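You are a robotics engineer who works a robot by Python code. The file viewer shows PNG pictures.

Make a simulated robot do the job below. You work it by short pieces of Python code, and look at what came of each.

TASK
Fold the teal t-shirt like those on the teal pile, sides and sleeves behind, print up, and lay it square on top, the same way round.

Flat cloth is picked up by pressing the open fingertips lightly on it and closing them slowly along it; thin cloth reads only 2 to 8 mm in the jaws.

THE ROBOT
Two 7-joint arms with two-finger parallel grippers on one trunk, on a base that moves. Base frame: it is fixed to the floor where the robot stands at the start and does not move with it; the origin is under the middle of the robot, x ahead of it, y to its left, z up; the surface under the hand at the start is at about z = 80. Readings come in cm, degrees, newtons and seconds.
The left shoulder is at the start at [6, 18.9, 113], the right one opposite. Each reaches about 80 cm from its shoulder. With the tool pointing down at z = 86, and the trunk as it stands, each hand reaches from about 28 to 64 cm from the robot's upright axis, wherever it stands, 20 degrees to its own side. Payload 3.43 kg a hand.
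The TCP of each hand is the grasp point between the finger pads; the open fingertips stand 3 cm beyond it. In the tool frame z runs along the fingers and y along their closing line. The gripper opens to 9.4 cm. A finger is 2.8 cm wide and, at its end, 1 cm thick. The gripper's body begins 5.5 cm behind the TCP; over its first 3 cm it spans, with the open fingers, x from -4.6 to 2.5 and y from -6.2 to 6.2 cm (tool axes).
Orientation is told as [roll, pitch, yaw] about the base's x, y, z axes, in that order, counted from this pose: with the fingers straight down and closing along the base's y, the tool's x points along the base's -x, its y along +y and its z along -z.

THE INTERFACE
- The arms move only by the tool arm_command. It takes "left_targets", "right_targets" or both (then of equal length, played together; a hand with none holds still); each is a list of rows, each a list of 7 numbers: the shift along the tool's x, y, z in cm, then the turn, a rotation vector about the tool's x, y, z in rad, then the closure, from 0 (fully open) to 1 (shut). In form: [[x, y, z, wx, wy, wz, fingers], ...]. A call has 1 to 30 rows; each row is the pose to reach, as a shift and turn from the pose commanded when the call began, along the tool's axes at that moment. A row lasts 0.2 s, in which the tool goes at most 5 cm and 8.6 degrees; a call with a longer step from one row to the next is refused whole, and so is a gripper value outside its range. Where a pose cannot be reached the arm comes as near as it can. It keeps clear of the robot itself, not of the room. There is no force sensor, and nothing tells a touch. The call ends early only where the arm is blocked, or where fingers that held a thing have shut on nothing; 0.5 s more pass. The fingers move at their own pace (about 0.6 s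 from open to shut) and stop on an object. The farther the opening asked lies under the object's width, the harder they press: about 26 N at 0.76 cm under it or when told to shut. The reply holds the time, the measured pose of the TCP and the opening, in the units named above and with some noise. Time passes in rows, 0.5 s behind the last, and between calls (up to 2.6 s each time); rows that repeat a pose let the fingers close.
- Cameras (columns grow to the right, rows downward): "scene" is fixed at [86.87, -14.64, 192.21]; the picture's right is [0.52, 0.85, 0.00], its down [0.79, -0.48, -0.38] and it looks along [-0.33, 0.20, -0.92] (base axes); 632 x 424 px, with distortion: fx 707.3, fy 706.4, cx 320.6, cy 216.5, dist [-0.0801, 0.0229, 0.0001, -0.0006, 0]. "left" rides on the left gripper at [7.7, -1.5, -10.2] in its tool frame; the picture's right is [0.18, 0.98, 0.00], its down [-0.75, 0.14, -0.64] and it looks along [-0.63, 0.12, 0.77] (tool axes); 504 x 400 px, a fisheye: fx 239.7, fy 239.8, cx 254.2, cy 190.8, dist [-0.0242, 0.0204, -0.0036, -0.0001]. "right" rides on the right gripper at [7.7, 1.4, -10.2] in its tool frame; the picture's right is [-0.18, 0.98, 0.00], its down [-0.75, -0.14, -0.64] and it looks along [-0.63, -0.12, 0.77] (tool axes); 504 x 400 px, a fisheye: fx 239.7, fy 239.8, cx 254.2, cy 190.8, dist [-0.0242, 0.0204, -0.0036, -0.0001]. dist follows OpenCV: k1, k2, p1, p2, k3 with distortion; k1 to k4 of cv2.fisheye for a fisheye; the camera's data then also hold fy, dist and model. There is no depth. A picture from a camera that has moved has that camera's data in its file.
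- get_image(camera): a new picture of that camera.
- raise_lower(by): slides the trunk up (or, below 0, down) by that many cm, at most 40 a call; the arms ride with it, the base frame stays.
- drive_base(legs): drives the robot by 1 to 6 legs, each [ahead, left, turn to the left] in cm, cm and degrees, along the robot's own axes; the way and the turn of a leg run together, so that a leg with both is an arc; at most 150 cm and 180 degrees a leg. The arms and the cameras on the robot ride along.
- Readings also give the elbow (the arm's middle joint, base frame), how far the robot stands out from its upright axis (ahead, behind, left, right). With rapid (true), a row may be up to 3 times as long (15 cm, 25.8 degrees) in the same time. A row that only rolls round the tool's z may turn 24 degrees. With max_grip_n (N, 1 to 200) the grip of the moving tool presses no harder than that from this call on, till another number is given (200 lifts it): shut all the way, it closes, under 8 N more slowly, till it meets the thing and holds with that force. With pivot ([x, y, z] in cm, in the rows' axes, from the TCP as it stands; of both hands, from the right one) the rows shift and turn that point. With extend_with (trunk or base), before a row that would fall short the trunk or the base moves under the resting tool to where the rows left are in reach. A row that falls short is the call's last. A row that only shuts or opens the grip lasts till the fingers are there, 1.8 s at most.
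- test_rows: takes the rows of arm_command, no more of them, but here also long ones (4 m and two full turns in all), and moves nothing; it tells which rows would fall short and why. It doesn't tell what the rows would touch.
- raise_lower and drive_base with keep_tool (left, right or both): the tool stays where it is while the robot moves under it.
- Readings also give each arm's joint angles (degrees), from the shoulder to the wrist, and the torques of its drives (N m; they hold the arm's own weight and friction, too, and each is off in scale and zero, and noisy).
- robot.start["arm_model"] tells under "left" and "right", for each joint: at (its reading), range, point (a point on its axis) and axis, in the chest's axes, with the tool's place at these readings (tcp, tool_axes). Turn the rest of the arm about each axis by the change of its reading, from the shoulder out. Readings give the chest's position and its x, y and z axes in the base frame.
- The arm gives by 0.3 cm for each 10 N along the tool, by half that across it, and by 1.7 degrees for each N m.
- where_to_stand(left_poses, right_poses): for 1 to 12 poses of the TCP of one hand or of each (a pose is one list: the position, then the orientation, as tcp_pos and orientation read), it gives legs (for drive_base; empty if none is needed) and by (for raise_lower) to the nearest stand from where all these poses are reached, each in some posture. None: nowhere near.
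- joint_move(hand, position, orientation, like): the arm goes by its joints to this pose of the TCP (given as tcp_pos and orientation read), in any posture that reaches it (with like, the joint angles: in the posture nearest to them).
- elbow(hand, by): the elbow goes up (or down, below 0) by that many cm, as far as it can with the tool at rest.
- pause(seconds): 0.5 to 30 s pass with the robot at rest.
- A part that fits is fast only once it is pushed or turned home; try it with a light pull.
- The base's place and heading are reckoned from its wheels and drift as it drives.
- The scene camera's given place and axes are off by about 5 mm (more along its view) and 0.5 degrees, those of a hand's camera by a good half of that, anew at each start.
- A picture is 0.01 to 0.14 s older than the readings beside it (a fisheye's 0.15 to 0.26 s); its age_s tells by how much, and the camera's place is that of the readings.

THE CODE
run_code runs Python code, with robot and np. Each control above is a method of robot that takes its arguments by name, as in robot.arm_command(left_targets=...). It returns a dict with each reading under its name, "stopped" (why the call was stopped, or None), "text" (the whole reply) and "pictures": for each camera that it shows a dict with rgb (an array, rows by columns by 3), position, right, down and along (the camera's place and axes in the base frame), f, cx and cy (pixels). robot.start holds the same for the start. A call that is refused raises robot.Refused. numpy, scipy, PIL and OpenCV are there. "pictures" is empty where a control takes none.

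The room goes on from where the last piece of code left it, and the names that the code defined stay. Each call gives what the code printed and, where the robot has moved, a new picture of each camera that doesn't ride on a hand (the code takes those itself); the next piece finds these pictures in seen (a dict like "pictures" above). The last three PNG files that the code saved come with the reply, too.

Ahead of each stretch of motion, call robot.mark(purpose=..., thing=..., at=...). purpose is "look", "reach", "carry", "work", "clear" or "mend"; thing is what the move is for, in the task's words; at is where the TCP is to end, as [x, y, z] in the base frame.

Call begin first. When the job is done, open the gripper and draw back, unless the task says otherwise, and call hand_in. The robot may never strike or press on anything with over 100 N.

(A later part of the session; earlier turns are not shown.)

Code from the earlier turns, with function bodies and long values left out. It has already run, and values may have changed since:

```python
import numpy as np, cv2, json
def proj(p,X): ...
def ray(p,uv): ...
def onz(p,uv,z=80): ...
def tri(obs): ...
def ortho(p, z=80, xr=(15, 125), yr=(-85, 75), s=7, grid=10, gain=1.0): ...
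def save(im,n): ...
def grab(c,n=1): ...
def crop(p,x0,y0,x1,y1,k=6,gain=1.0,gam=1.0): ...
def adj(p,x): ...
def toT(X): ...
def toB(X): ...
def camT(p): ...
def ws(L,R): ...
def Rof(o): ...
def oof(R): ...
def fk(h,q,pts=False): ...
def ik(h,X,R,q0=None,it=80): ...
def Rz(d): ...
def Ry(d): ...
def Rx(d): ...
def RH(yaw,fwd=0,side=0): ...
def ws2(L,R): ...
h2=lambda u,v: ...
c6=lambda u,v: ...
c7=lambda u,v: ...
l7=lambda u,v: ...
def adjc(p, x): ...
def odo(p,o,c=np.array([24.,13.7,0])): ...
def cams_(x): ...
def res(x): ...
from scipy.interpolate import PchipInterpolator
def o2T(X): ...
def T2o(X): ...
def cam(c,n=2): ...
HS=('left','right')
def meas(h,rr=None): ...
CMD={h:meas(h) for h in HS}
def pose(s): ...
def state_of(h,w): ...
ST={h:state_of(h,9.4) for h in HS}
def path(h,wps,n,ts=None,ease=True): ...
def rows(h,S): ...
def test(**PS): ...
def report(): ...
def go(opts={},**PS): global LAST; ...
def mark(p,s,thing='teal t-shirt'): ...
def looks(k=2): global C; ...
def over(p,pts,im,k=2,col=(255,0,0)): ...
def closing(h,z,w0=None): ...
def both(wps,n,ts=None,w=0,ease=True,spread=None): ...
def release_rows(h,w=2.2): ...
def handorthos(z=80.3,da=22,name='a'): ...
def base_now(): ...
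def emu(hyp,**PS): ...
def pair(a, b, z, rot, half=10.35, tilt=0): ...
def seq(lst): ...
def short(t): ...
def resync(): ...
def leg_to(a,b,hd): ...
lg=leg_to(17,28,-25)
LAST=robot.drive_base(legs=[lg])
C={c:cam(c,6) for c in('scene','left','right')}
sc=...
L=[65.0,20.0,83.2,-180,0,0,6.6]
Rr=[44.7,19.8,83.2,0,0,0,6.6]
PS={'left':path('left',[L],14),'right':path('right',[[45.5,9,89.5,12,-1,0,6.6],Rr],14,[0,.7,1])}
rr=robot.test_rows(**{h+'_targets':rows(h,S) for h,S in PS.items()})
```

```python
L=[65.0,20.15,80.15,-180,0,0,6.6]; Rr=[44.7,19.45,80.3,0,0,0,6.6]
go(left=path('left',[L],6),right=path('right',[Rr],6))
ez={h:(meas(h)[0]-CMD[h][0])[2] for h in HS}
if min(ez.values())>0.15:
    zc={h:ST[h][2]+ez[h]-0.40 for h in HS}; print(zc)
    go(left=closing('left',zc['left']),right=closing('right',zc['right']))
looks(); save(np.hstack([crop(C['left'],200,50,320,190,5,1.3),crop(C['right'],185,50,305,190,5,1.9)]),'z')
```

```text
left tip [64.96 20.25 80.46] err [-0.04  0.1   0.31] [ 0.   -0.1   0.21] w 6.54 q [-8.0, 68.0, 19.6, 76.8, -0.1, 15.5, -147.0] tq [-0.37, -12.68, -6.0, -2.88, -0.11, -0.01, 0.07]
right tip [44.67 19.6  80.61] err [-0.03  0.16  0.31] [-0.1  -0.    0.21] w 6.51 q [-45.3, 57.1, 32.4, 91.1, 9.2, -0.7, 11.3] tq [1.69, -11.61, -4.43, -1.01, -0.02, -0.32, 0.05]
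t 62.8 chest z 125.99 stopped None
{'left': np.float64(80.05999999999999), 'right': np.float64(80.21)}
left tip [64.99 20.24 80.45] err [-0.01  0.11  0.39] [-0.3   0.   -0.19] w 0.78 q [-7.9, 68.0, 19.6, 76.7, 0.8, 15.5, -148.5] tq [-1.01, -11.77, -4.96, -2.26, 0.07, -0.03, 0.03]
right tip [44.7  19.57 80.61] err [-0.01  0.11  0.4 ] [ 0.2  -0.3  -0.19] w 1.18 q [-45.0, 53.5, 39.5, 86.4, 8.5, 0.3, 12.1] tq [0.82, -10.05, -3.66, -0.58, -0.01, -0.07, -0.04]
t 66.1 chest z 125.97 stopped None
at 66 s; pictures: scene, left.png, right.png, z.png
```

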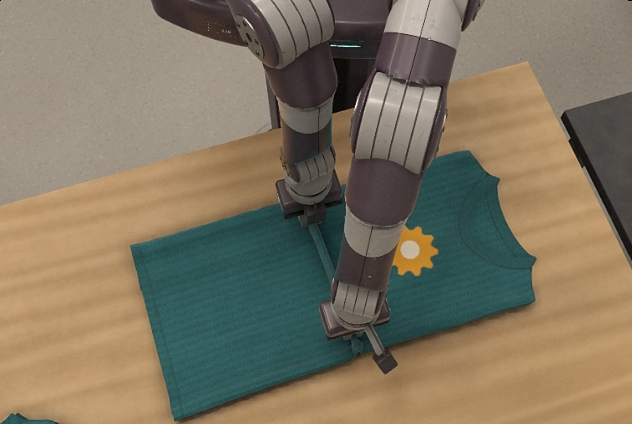

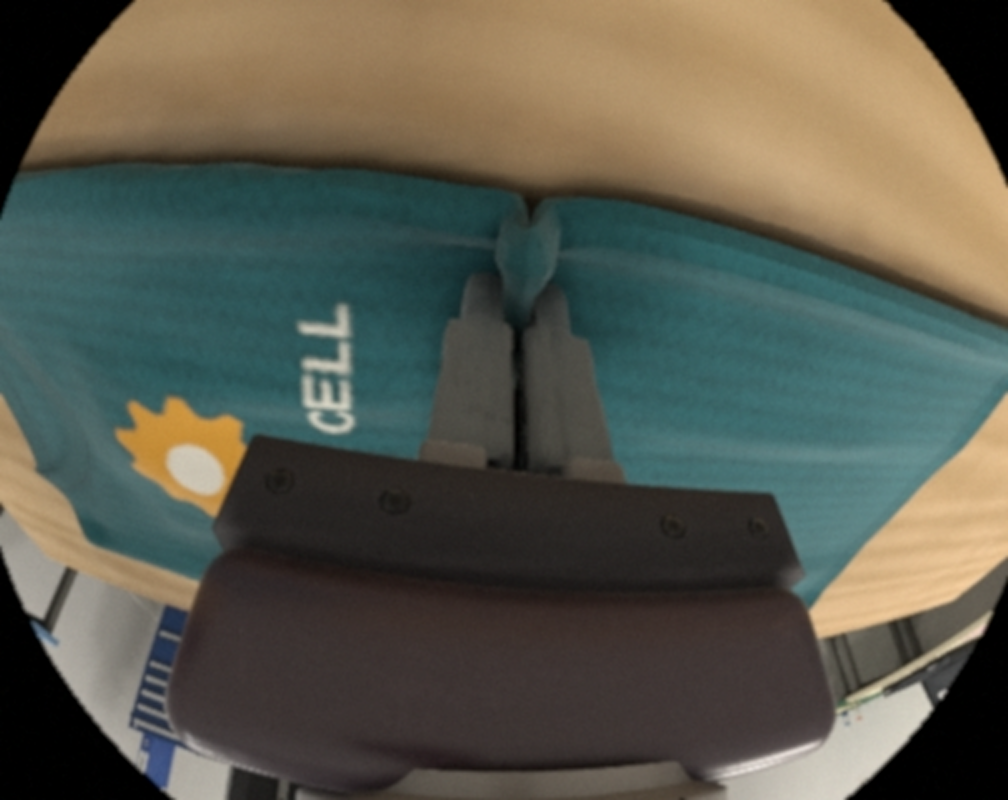

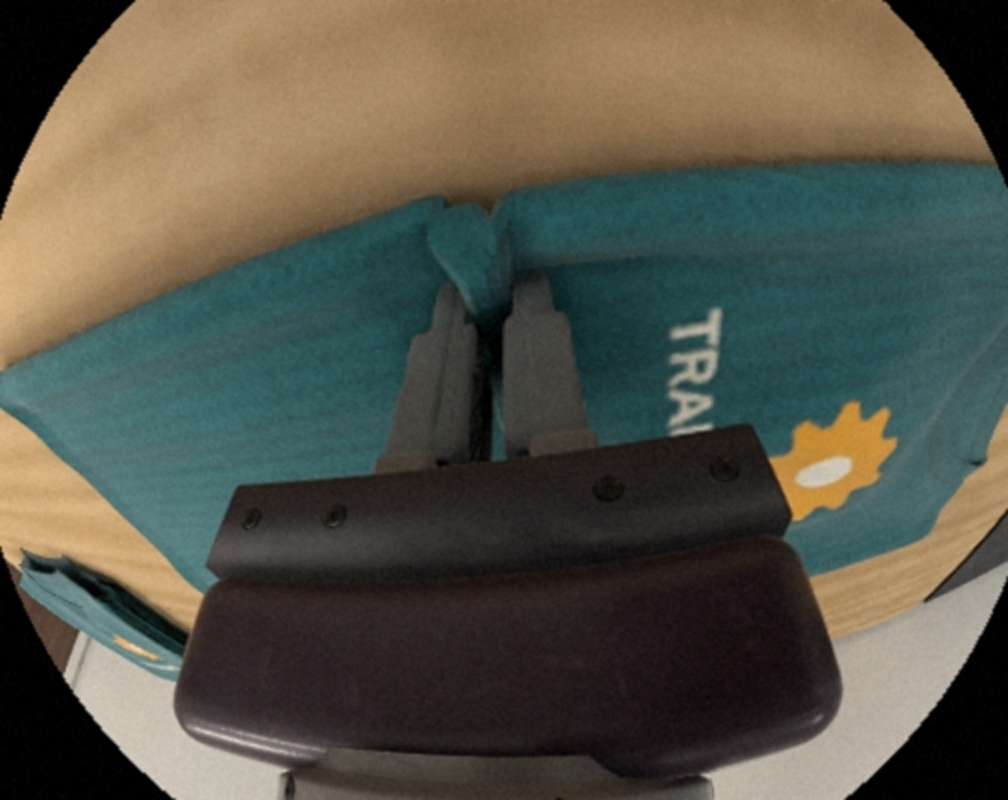

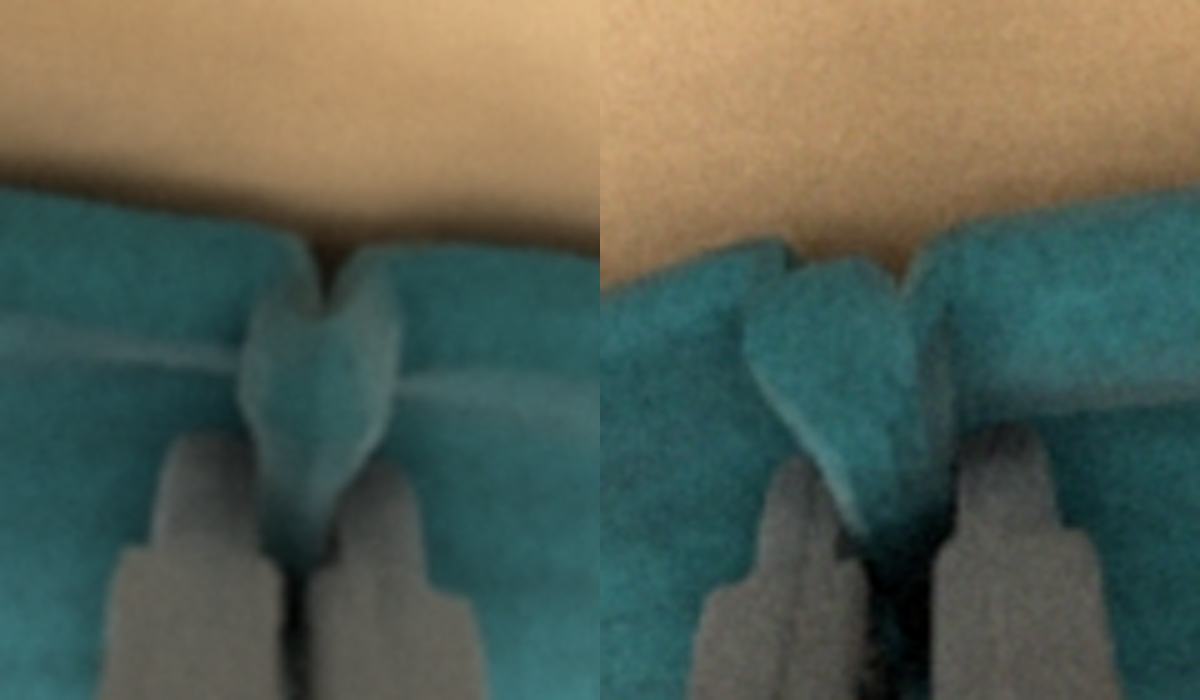

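```python
CEN=(ST['left'][:2]+ST['right'][:2])/2; dv=ST['left'][:2]-ST['right'][:2]; HALF=np.linalg.norm(dv)/2; ROT0=np.degrees(np.arctan2(dv[1],dv[0])); print(CEN,HALF,ROT0)
PST=np.array([CEN[0],CEN[1],80.2,ROT0,HALF,0.])
def pairpath(wps,n,ts=None,start=None):
    P_=np.array([PST if start is None else start]+[np.array(w,float) for w in wps])
    if ts is None: ts=np.linspace(0,1,len(P_))
    u=np.arange(1,n+1)/n
    g=np.linspace(0,1,401); v=np.minimum(1,np.minimum(g,1-g)/0.2+0.08); c=np.r_[0,np.cumsum((v[1:]+v[:-1])/2)]; u=np.interp(u,g,c/c[-1])
    Q=PchipInterpolator(ts,P_)(u)
    return seq([tuple(q) for q in Q]),Q[-1]
PS,e=pairpath([(CEN[0],CEN[1]+1.5,92,ROT0,HALF+0.1,0)],9)
rr=robot.test_rows(**{h+'_targets':rows(h,S) for h,S in PS.items()}); print(rr['text'])
if 'every row' in rr['text']:
    mark('work',PS['left'][-1]); go(**PS); PST=e; looks(); save(crop(C['scene'],0,0,632,424,2,1.3),'scene')
```

```text
[54.85 19.8 ] 10.156032689982835 1.974934010881975
every row is in reach
left tip [65.02 21.72 92.03] err [-0.08  0.08  0.03] [-0.1  -0.   -0.16] w 0.78 q [-6.3, 47.2, 20.1, 91.8, 0.1, 20.7, -147.3] tq [-1.0, -14.59, -8.09, -4.09, 0.0, -0.09, 0.1]
right tip [44.55 21.06 92.08] err [-0.06  0.1   0.08] [ 0.11 -0.2   0.24] w 1.18 q [-47.7, 35.6, 31.4, 104.6, 0.1, 8.1, 20.9] tq [0.36, -12.4, -5.99, -1.47, -0.05, 0.11, -0.02]
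t 69.0 chest z 125.94 stopped None
at 69 s; pictures: scene, left.png, right.png, scene.png
```

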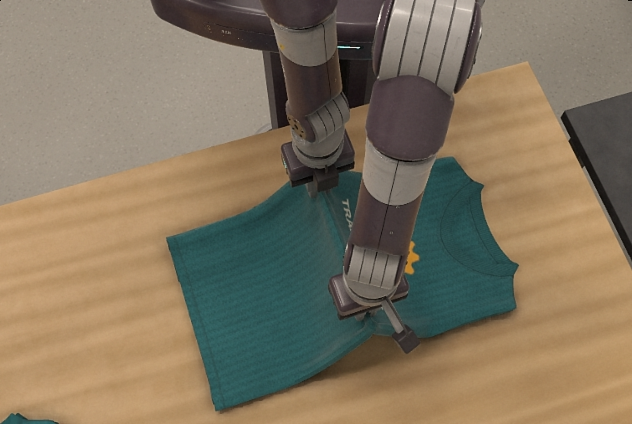

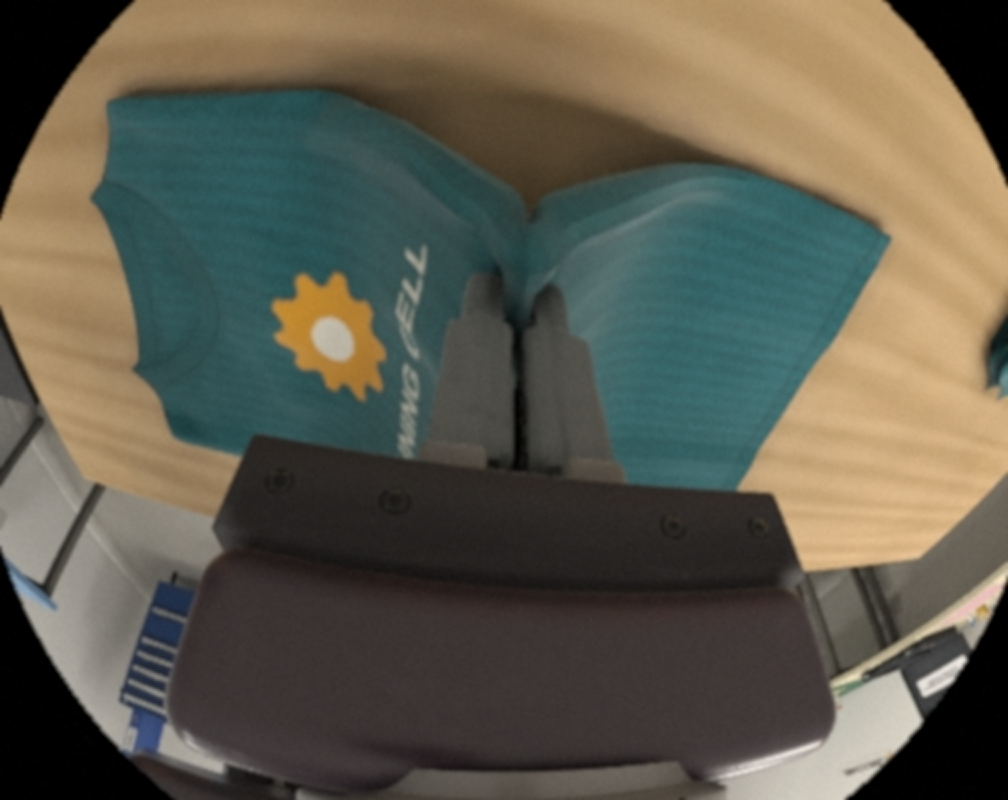

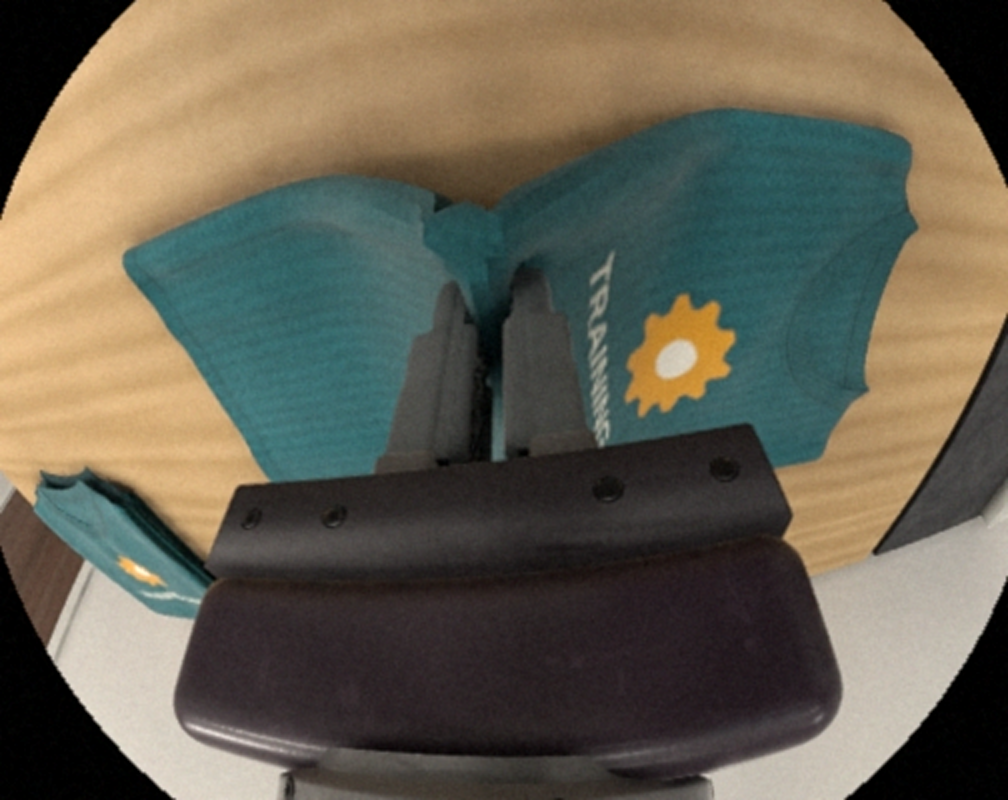

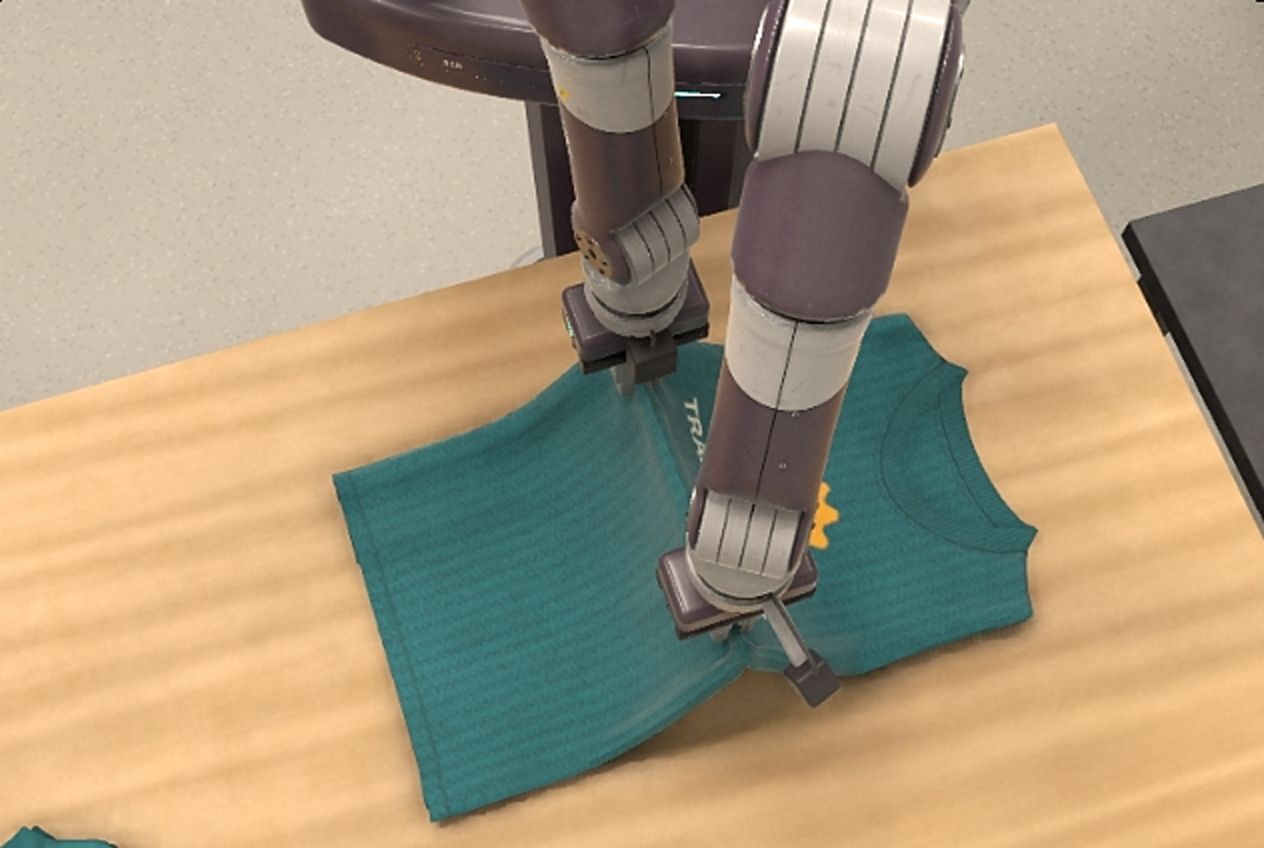

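```python
bn=base_now(); tg=bn[:2]+(Rz(bn[2])@[31,-8,0])[:2]; print(bn,tg)
H=HALF+0.1
PS,e=pairpath([(CEN[0],CEN[1]+2.5,104,ROT0,H,0),(CEN[0],CEN[1]+3,115,ROT0+1,H,1),(53.5,21,119.5,20,H,5),(48,14,120.5,48,H,9),(tg[0],tg[1],120.5,90+bn[2],H,10)],30,[0,.2,.38,.56,.79,1])
rr=robot.test_rows(**{h+'_targets':rows(h,S) for h,S in PS.items()}); print(rr['text'])
if 'every row' in rr['text']:
    mark('work',PS['left'][-1]); go(**PS); PST=e; looks(); save(crop(C['scene'],0,0,632,424,2,1.3),'scene')
```

```text
[ 16.94  27.88 -24.29 125.94] [41.91  7.84]
every row is in reach
left tip [ 46.03  17.27 120.5 ] err [-0.11  0.07 -0.  ] [ 0.05 -0.13  0.1 ] w 0.74 q [-38.0, -6.1, 11.0, 123.1, -9.0, 44.5, -45.5] tq [-1.05, -5.61, -6.71, -6.48, -0.16, -0.07, 0.14]
right tip [ 37.53  -1.47 120.5 ] err [-0.16  0.02  0.01] [0.22 0.01 0.1 ] w 1.08 q [-2.2, -16.6, 11.9, 132.6, -0.2, 42.1, -88.0] tq [0.31, -3.17, -4.9, -5.64, -0.14, -0.23, -0.06]
t 76.4 chest z 126.24 stopped None
at 77 s; pictures: scene, left.png, right.png, scene.png
```

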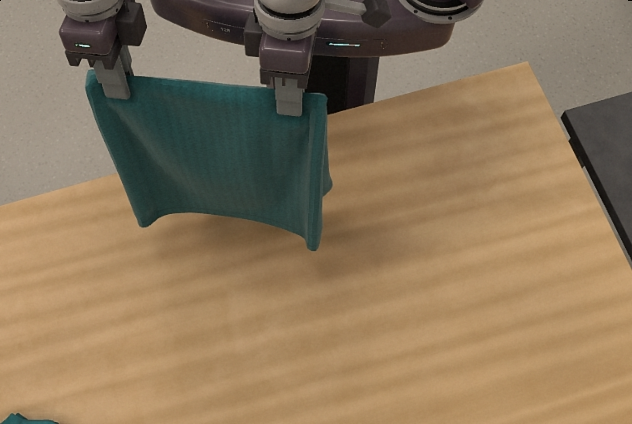

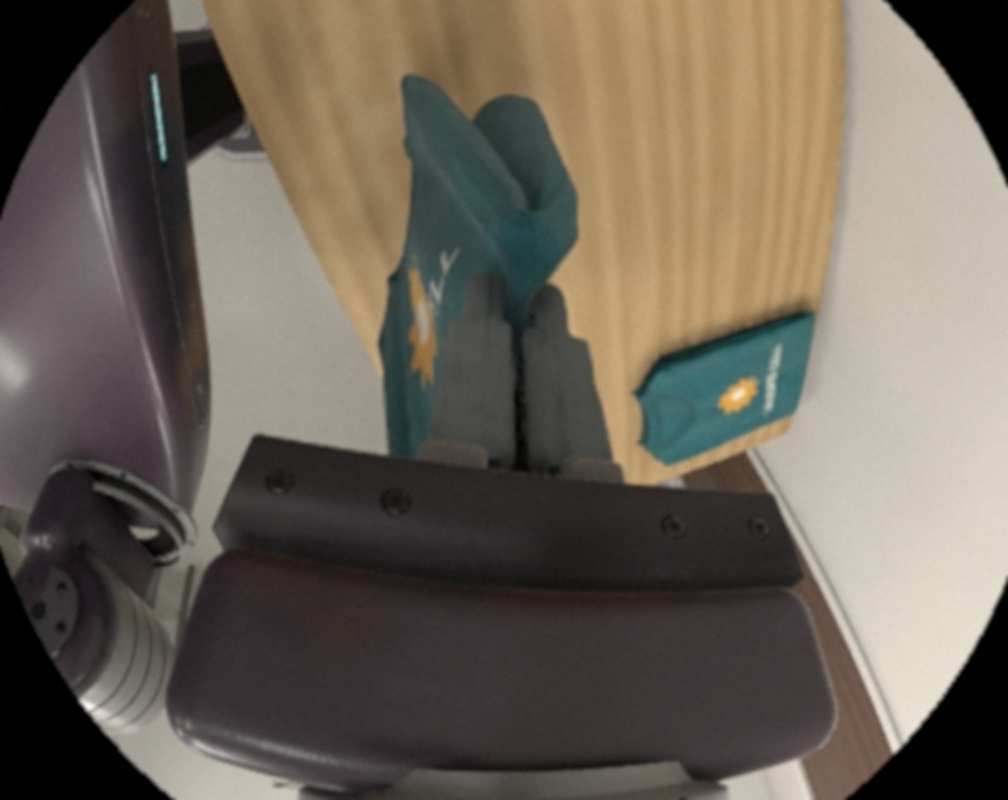

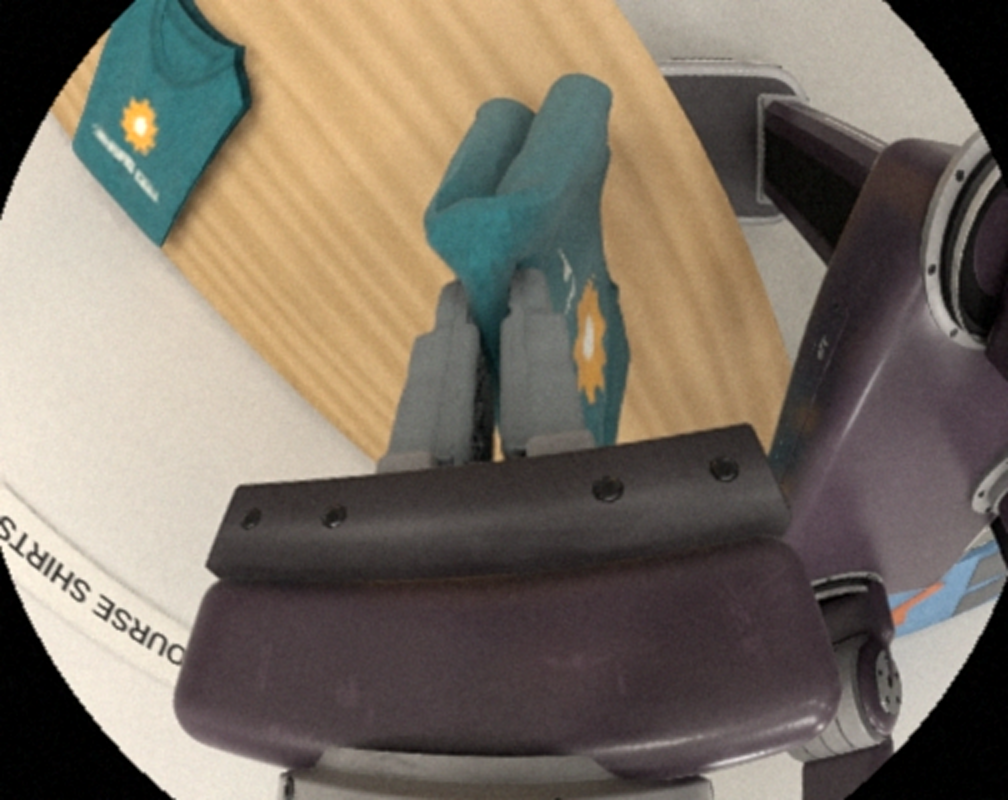

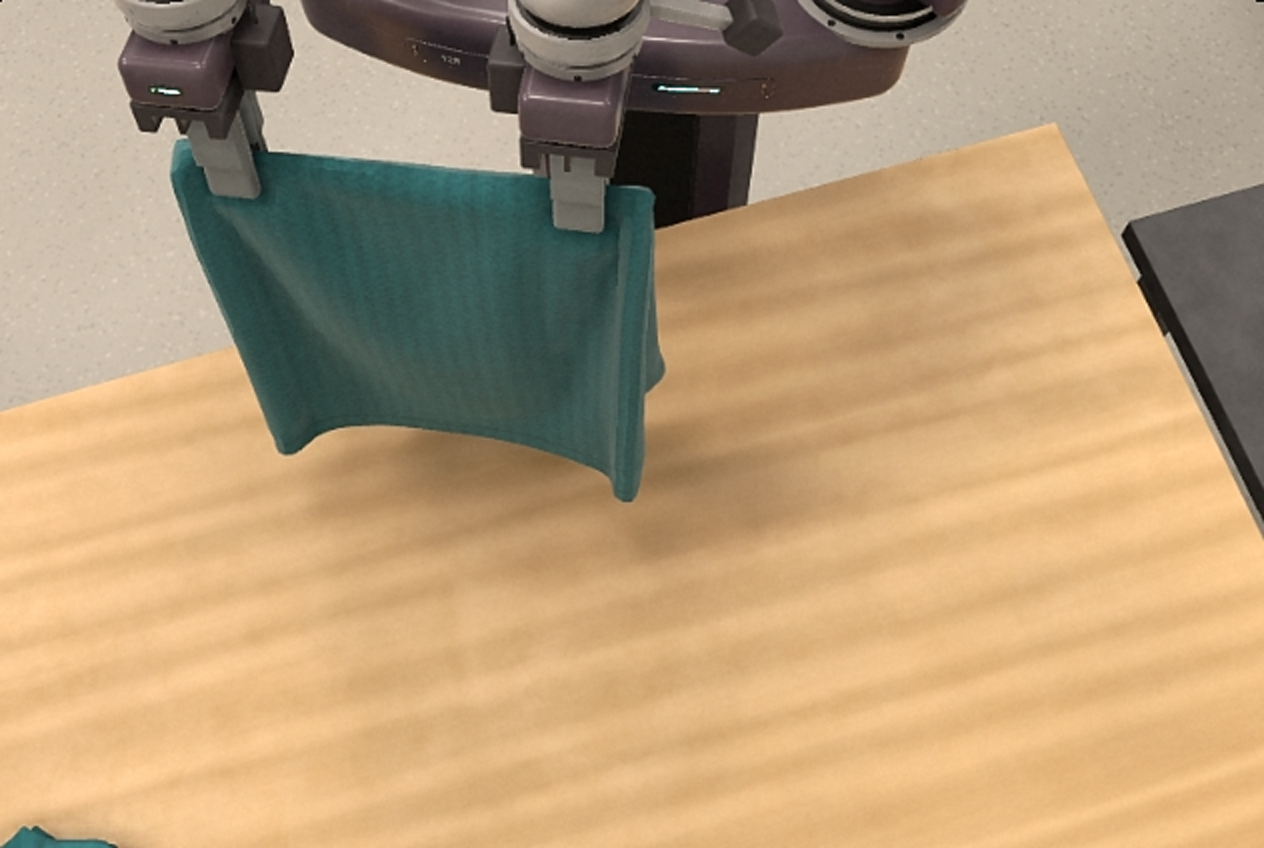

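```python
C={c:cam(c,5) for c in('scene','left','right')}; C3=C
mid=np.array([PST[0],PST[1],PST[2]]); Qr=Rz(PST[3]-90)
def rel(o):
    X,e=tri([(C[c],h2(*uv)) for c,uv in o.items()]); return (Qr.T@(X-mid)).round(1),np.round(e,1)
for n,o in {'hemL':{'scene':(628,497),'left':(515,98)},'hemR':{'scene':(288,450),'right':(492,102)},'shL':{'scene':(663,370),'left':(408,78)},
 'gear':{'left':(422,315),'right':(590,340)},'tipL':{'left':(405,145),'right':(630,355)},'tipR':{'left':(380,345),'right':(610,150)},'tipR2':{'left':(388,275),'right':(610,150)},'tipL2':{'left':(405,145),'right':(620,290)}}.items(): print(n,rel(o))
for uv in((400,425),(480,437)):
    d=ray(C['scene'],h2(*uv))[0]; X=C['scene']['position']+d*(120.5-31-C['scene']['position'][2])/d[2]; print('hem mid',Qr.T@(X-mid))
save(crop(C['left'],170,20,320,240,5,1.5,.85),'a'); save(crop(C['right'],190,20,340,240,5,1.9,.85),'b')
save(np.hstack([ortho(C['left'],83,(52,106),(-68,-15),11,5,1.2),ortho(C['right'],83,(52,106),(-68,-15),11,5,1.3)]),'c')
```

```text
hemL (array([  5.6,  13.6, -33.3]), array([0.1, 0.1]))
hemR (array([  5.8, -13.6, -31.4]), array([0.3, 0.3]))
shL (array([ -4.5,  14.8, -30.5]), array([0.2, 0.2]))
gear (array([ -1.7,   0.9, -14. ]), array([0.2, 0.2]))
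tipL (array([ -4.2,   9.9, -23.9]), array([0.2, 0.2]))
tipR (array([ -4.4,  -9.5, -24.6]), array([0.5, 0.5]))
tipR2 (array([ -4.2,  -7.2, -34.6]), array([0.3, 0.3]))
tipL2 (array([ -3.8,   7.9, -32.9]), array([0.2, 0.2]))
hem mid [  2.62  -4.93 -31.  ]
hem mid [  2.85   1.49 -31.  ]
at 77 s; pictures: a.png, b.png, c.png
```

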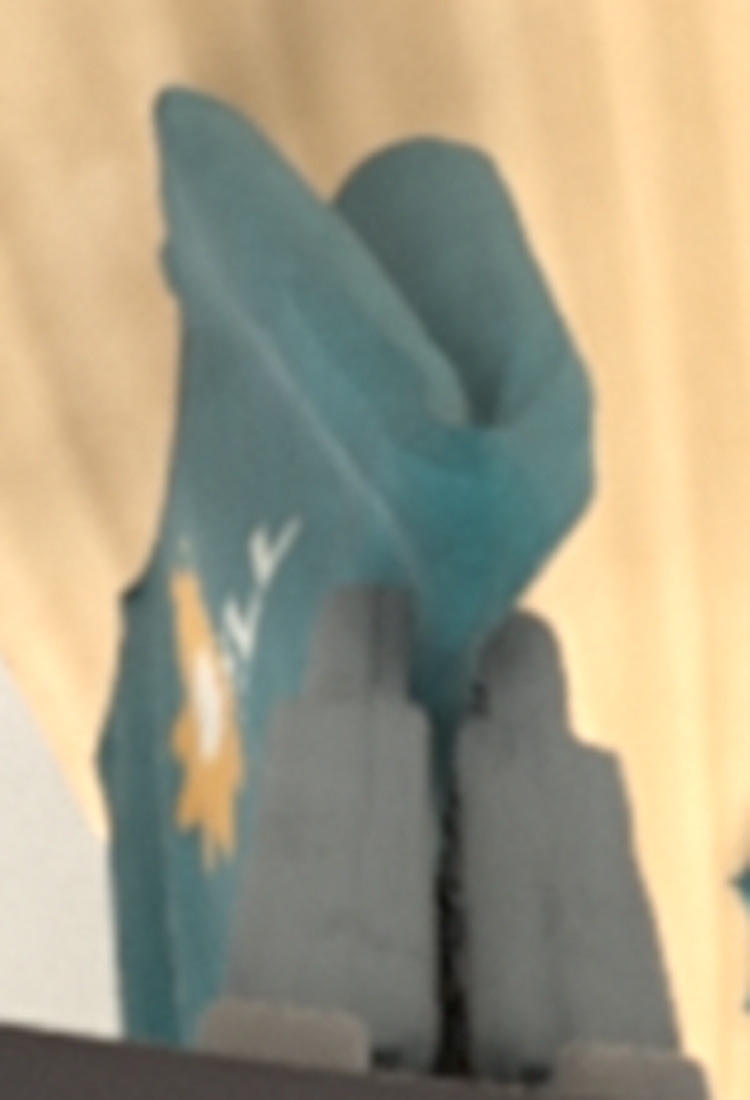

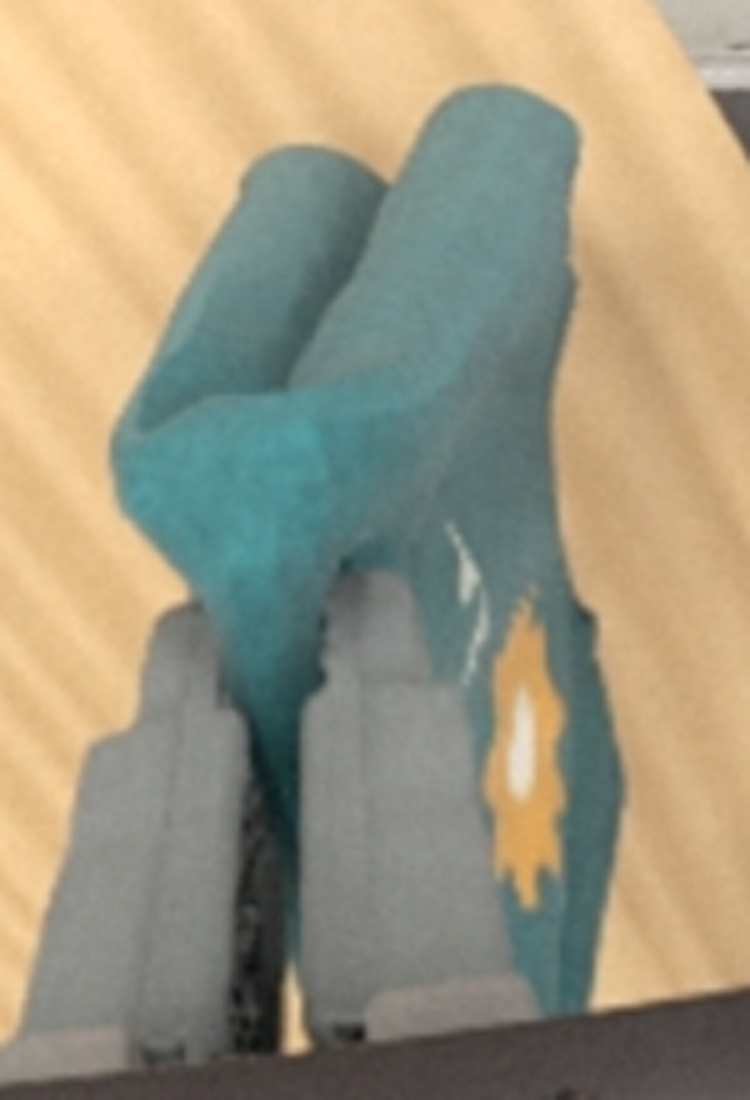

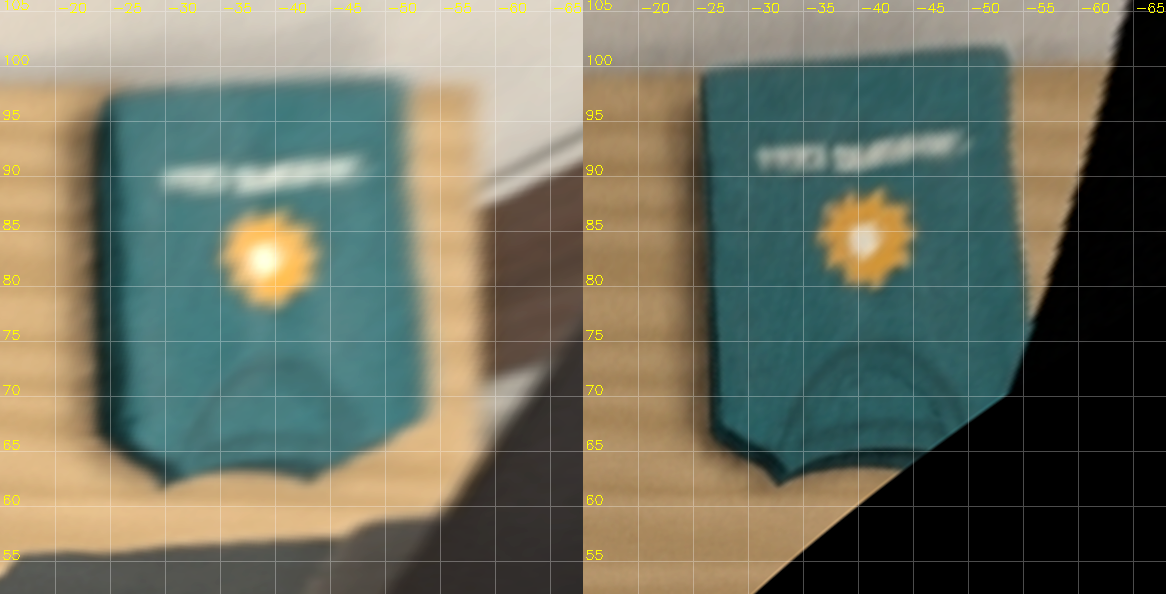

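```python
lg=leg_to(30.3,-31,0.5); print(lg)
robot.mark(purpose='carry',thing='teal t-shirt',at=[float(v) for v in T2o([96,-40,88])])
b0=base_now(); old={h:(meas(h),CMD[h]) for h in HS}
LAST=robot.drive_base(legs=[lg]); print(LAST['stopped'],base_now(),LAST['time_s']); resync(); report()
print(ST)
C={c:cam(c,5) for c in('scene','left','right')}; C4=C
for h in HS: save(crop(C[h],0,0,504,400,2,1.3 if h=='right' else 1.05),h)
save(np.hstack([ortho(C['left'],82.7,(45,106),(-68,-15),11,5,1.2),ortho(C['right'],82.7,(45,106),(-68,-15),11,5,1.3)]),'c')
```

```text
[25.582131705628793, -55.2086917947727, 24.78640068800043]
None [ 30.51 -30.44  -0.59 126.26] 80.0
left tip [ 61.57 -28.08 120.52] err [0. 0. 0.] [0. 0. 0.] w 0.74 q [-37.9, -6.2, 10.9, 123.2, -9.0, 44.5, -45.6] tq [-0.62, -6.43, -6.34, -5.92, -0.17, -0.1, 0.14]
right tip [ 61.43 -48.58 120.47] err [0. 0. 0.] [0. 0. 0.] w 1.05 q [-2.6, -16.7, 11.9, 132.6, -0.3, 42.3, -87.5] tq [0.45, -3.67, -4.82, -5.4, -0.07, -0.22, -0.07]
t 80.0 chest z 126.26 stopped None
{'left': array([ 61.57, -28.08, 120.52, -90.09,  10.  ,   0.18,   0.  ]), 'right': array([ 61.43, -48.58, 120.47,  89.81,   9.9 ,   0.27,   0.  ])}
at 82 s; pictures: scene, left.png, right.png, c.png
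```

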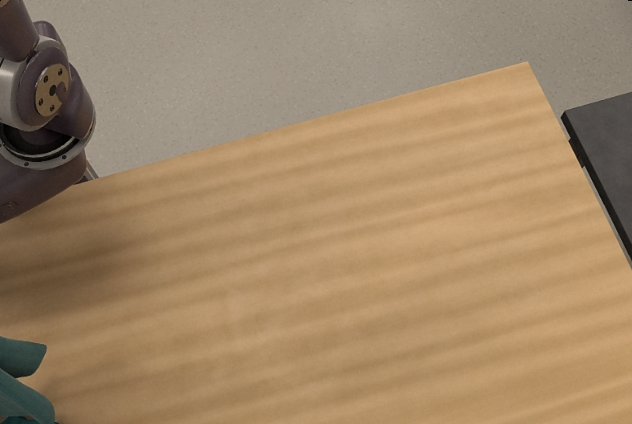

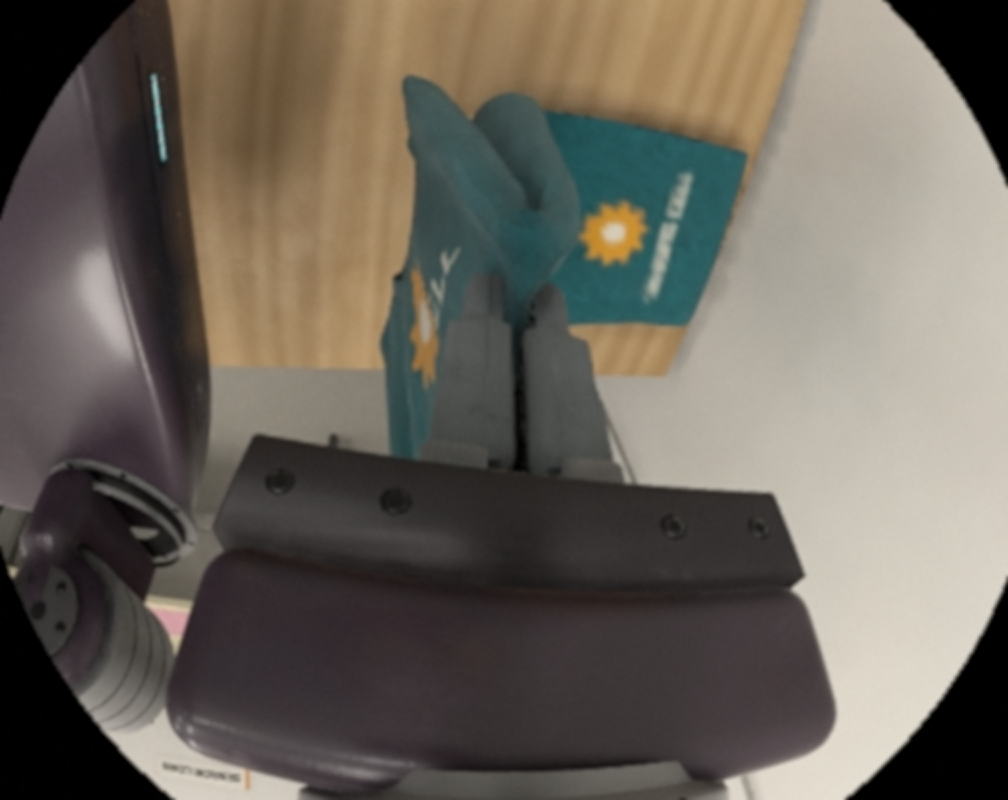

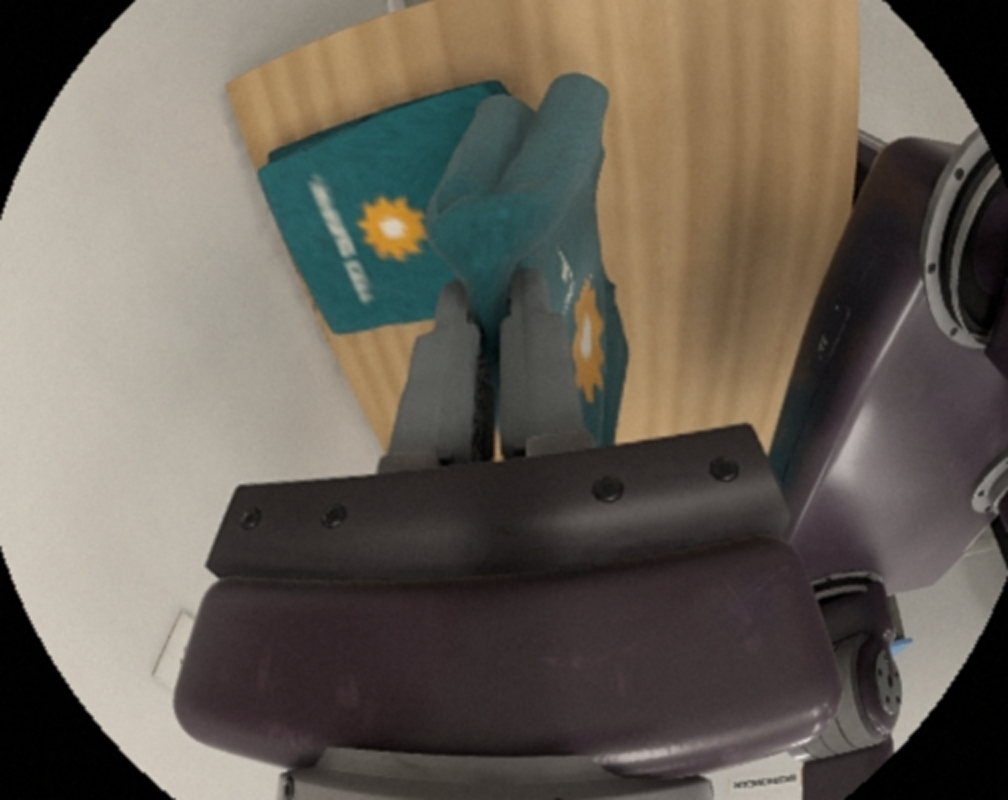

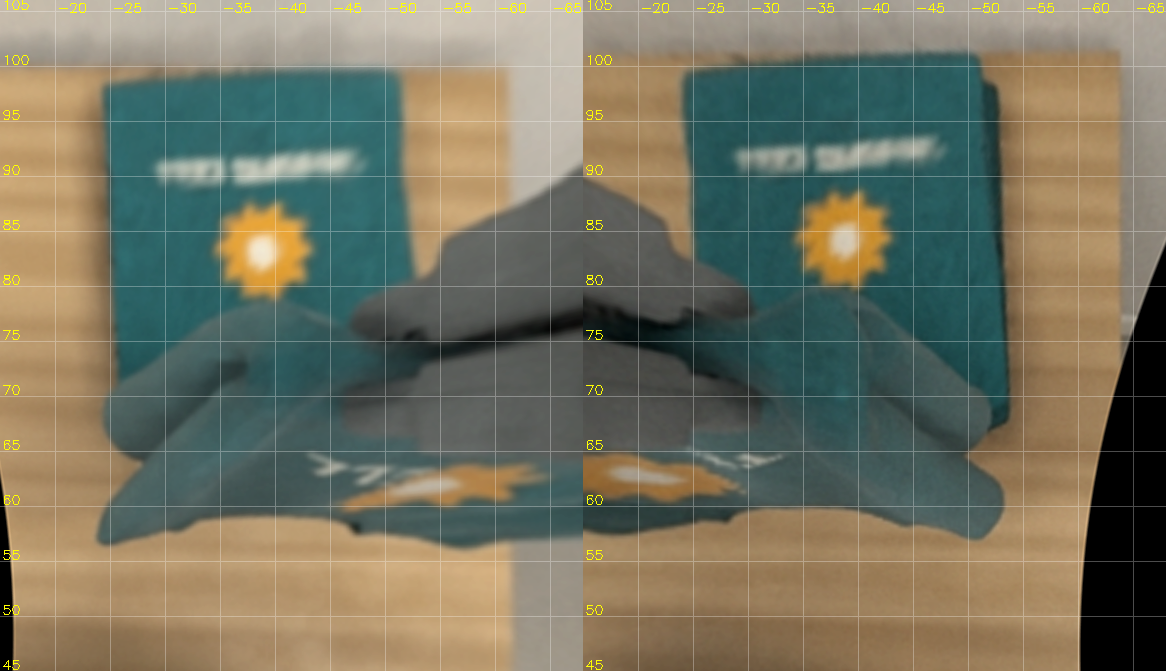

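```python
CEN=(ST['left'][:3]+ST['right'][:3])/2; dv=ST['left'][:2]-ST['right'][:2]; H=np.linalg.norm(dv)/2
PST=np.array([*CEN,np.degrees(np.arctan2(dv[1],dv[0])),H,10.]); print(PST)
bc=lambda a:-39.7+(a-67)*1.6/32.5
RO=93.8
W1=[(60.4,-39.7,116.3,RO-1,H,10),(63,bc(63),113.9,RO,H,10),(69,bc(69),112,RO,H,10),(76.5,bc(76.5),108.2,RO,H,10)]
W2=[(83.5,bc(83.5),102.8,RO,H,11),(88.5,bc(88.5),97.8,RO,H,14),(93,bc(93),92.8,RO,H,18),(96,bc(96),87.8,RO,H,21),(97,bc(97),85.6,RO,H,22)]
test(**seq(W1+W2))
PS,e=pairpath(W1,18,[0,.24,.4,.67,1])
rr=robot.test_rows(**{h+'_targets':rows(h,S) for h,S in PS.items()}); print(rr['text'])
if 'every row' in rr['text']:
    mark('carry',PS['left'][-1]); go(**PS); PST=e
    C={c:cam(c,4) for c in('scene','left','right')}
    for h in HS: save(crop(C[h],0,0,504,300,2.5,1.5 if h=='right' else 1.15),h)
    save(crop(C['scene'],0,300,160,424,6,1.5,.85),'s')
```

```text
[ 61.5  -38.33 120.5   89.62  10.25  10.  ]
every row is in reach
every row is in reach
left tip [ 75.75 -28.82 108.21] err [-0.08  0.21  0.01] [-0.3  -0.02 -0.19] w 0.74 q [-26.3, 24.5, 16.5, 100.6, -9.8, 29.8, -51.3] tq [-0.62, -12.9, -8.47, -5.28, -0.05, -0.19, 0.11]
right tip [ 77.07 -49.26 108.27] err [-0.11  0.21  0.07] [-0.09 -0.11 -0.09] w 1.02 q [0.1, 20.8, 17.2, 106.7, 1.6, 25.1, -95.9] tq [0.63, -12.37, -7.13, -4.45, -0.07, -0.17, -0.05]
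t 86.6 chest z 126.31 stopped None
at 87 s; pictures: scene, left.png, right.png, s.png
```

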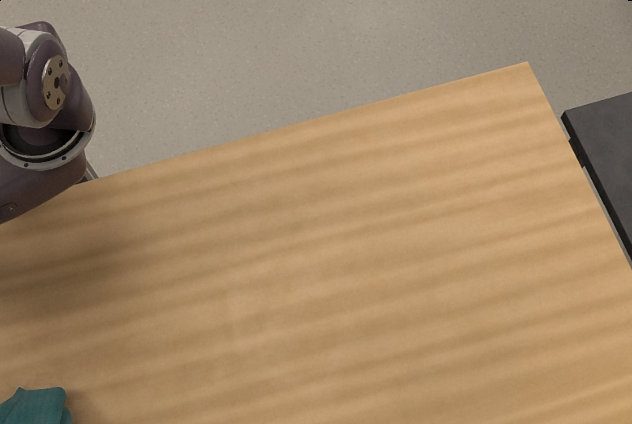

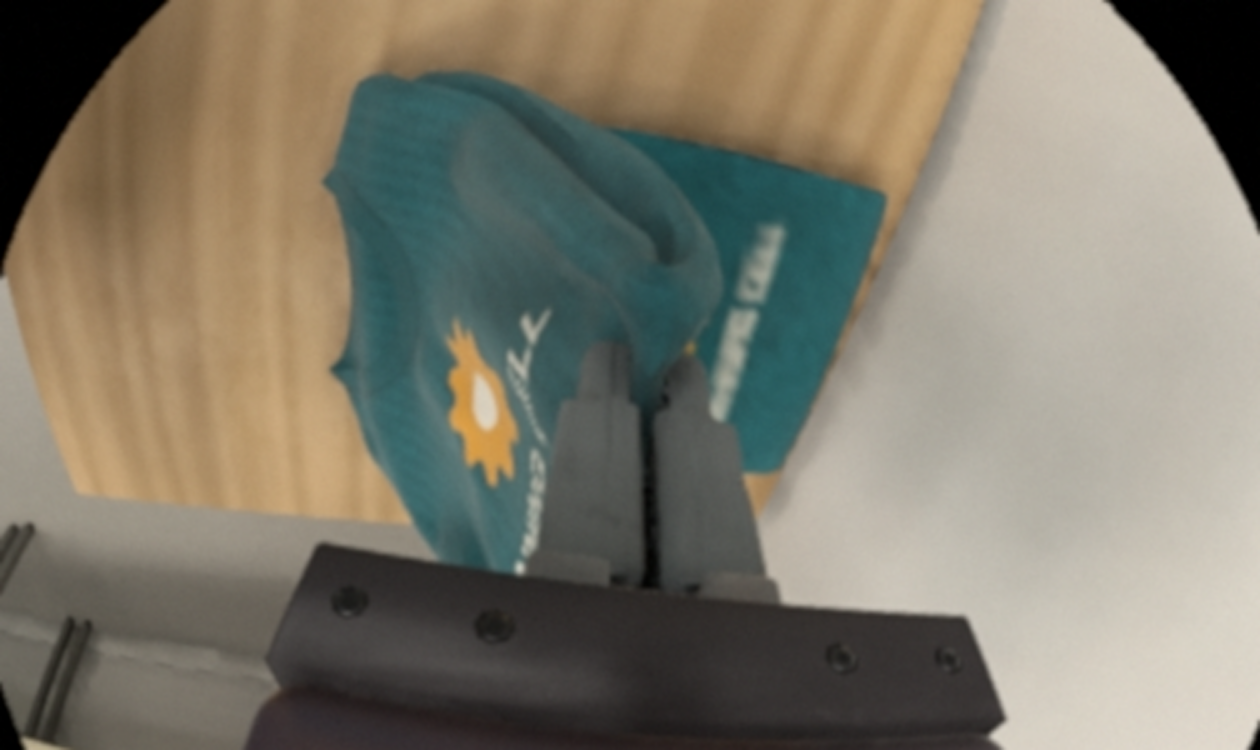

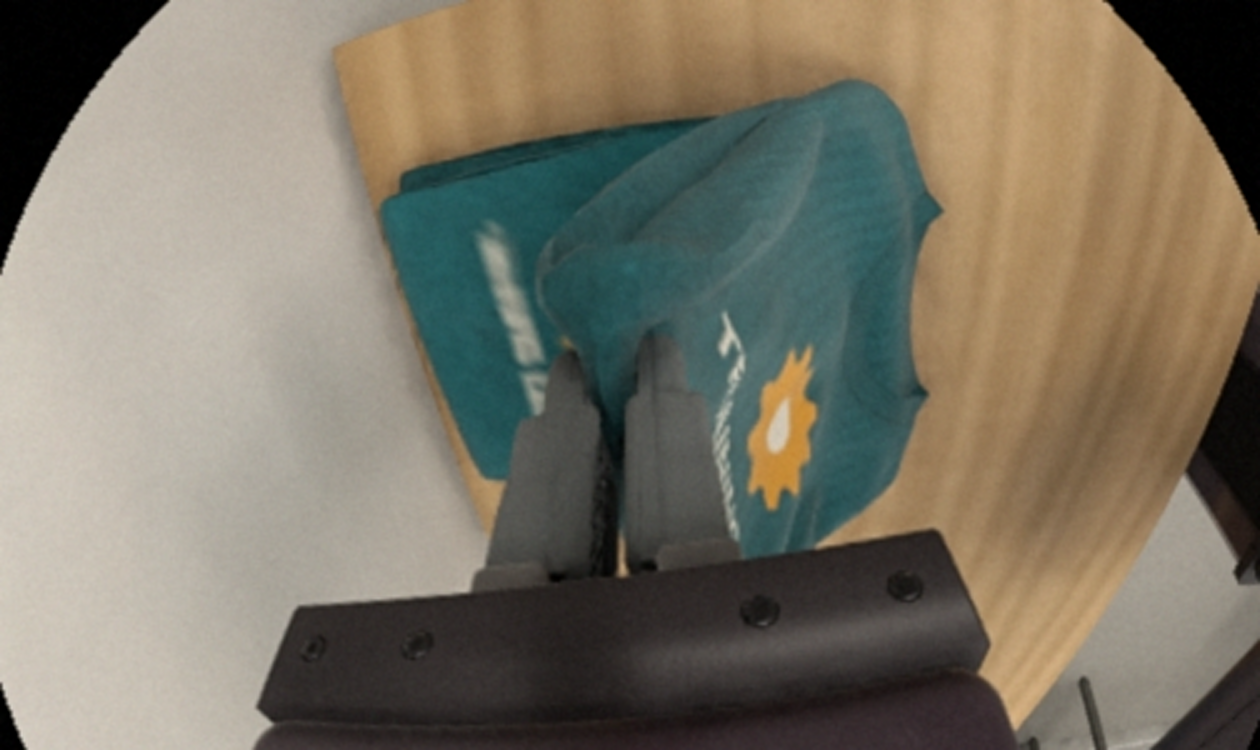

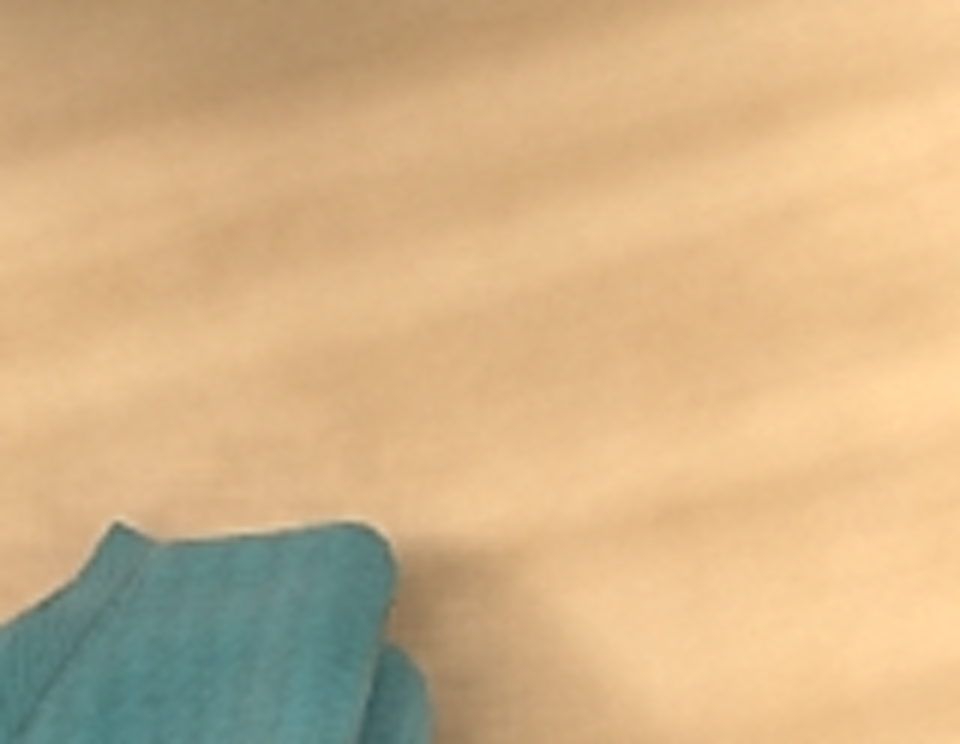

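```python
k25=lambda u,v:np.array([u,v])/2.5-.3
for n,o in {'tipL':{'left':k25(324,180),'right':k25(929,393)},'tipR':{'left':k25(331,368),'right':k25(943,210)},'gear':{'left':k25(484,402),'right':k25(779,425)},
 'farL':{'left':k25(886,196),'right':k25(482,478)},'farR':{'left':k25(780,470),'right':k25(381,202)},'tcorner':{'left':k25(757,530),'right':k25(332,49)}}.items():
    print(n,tri([(C[c],uv) for c,uv in o.items()]))
s6=lambda u,v:np.array([u,v])/6+[0,300]-.42
print(onz(C['scene'],[s6(117,520)],81.5),onz(C['scene'],[s6(385,535),s6(415,660)],84))
save(np.hstack([ortho(C['left'],83,(45,106),(-68,-15),11,5,1.2),ortho(C['right'],83,(45,106),(-68,-15),11,5,1.4)]),'c')
```

```text
tipL (array([ 59.43, -31.59,  79.72]), [0.315556876072898, 0.31555687607291444])
tipR (array([ 60.11, -46.86,  79.67]), [0.34139942301657233, 0.34139942301656584])
gear (array([ 72.47, -38.77,  94.84]), [0.27753882532625285, 0.2775388253262474])
farL (array([ 98.54, -24.49,  83.  ]), [0.462418647134732, 0.4624186471347467])
farR (array([ 99.95, -50.95,  82.99]), [0.3352360471479361, 0.33523604714789795])
tcorner (array([105.03, -64.39,  77.41]), [0.2855366995718978, 0.285536699571898])
[[ 58.91 -32.28  81.5 ]] [[ 61.91 -24.8   84.  ]
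 [ 65.21 -24.62  84.  ]]
at 87 s; pictures: c.png
```

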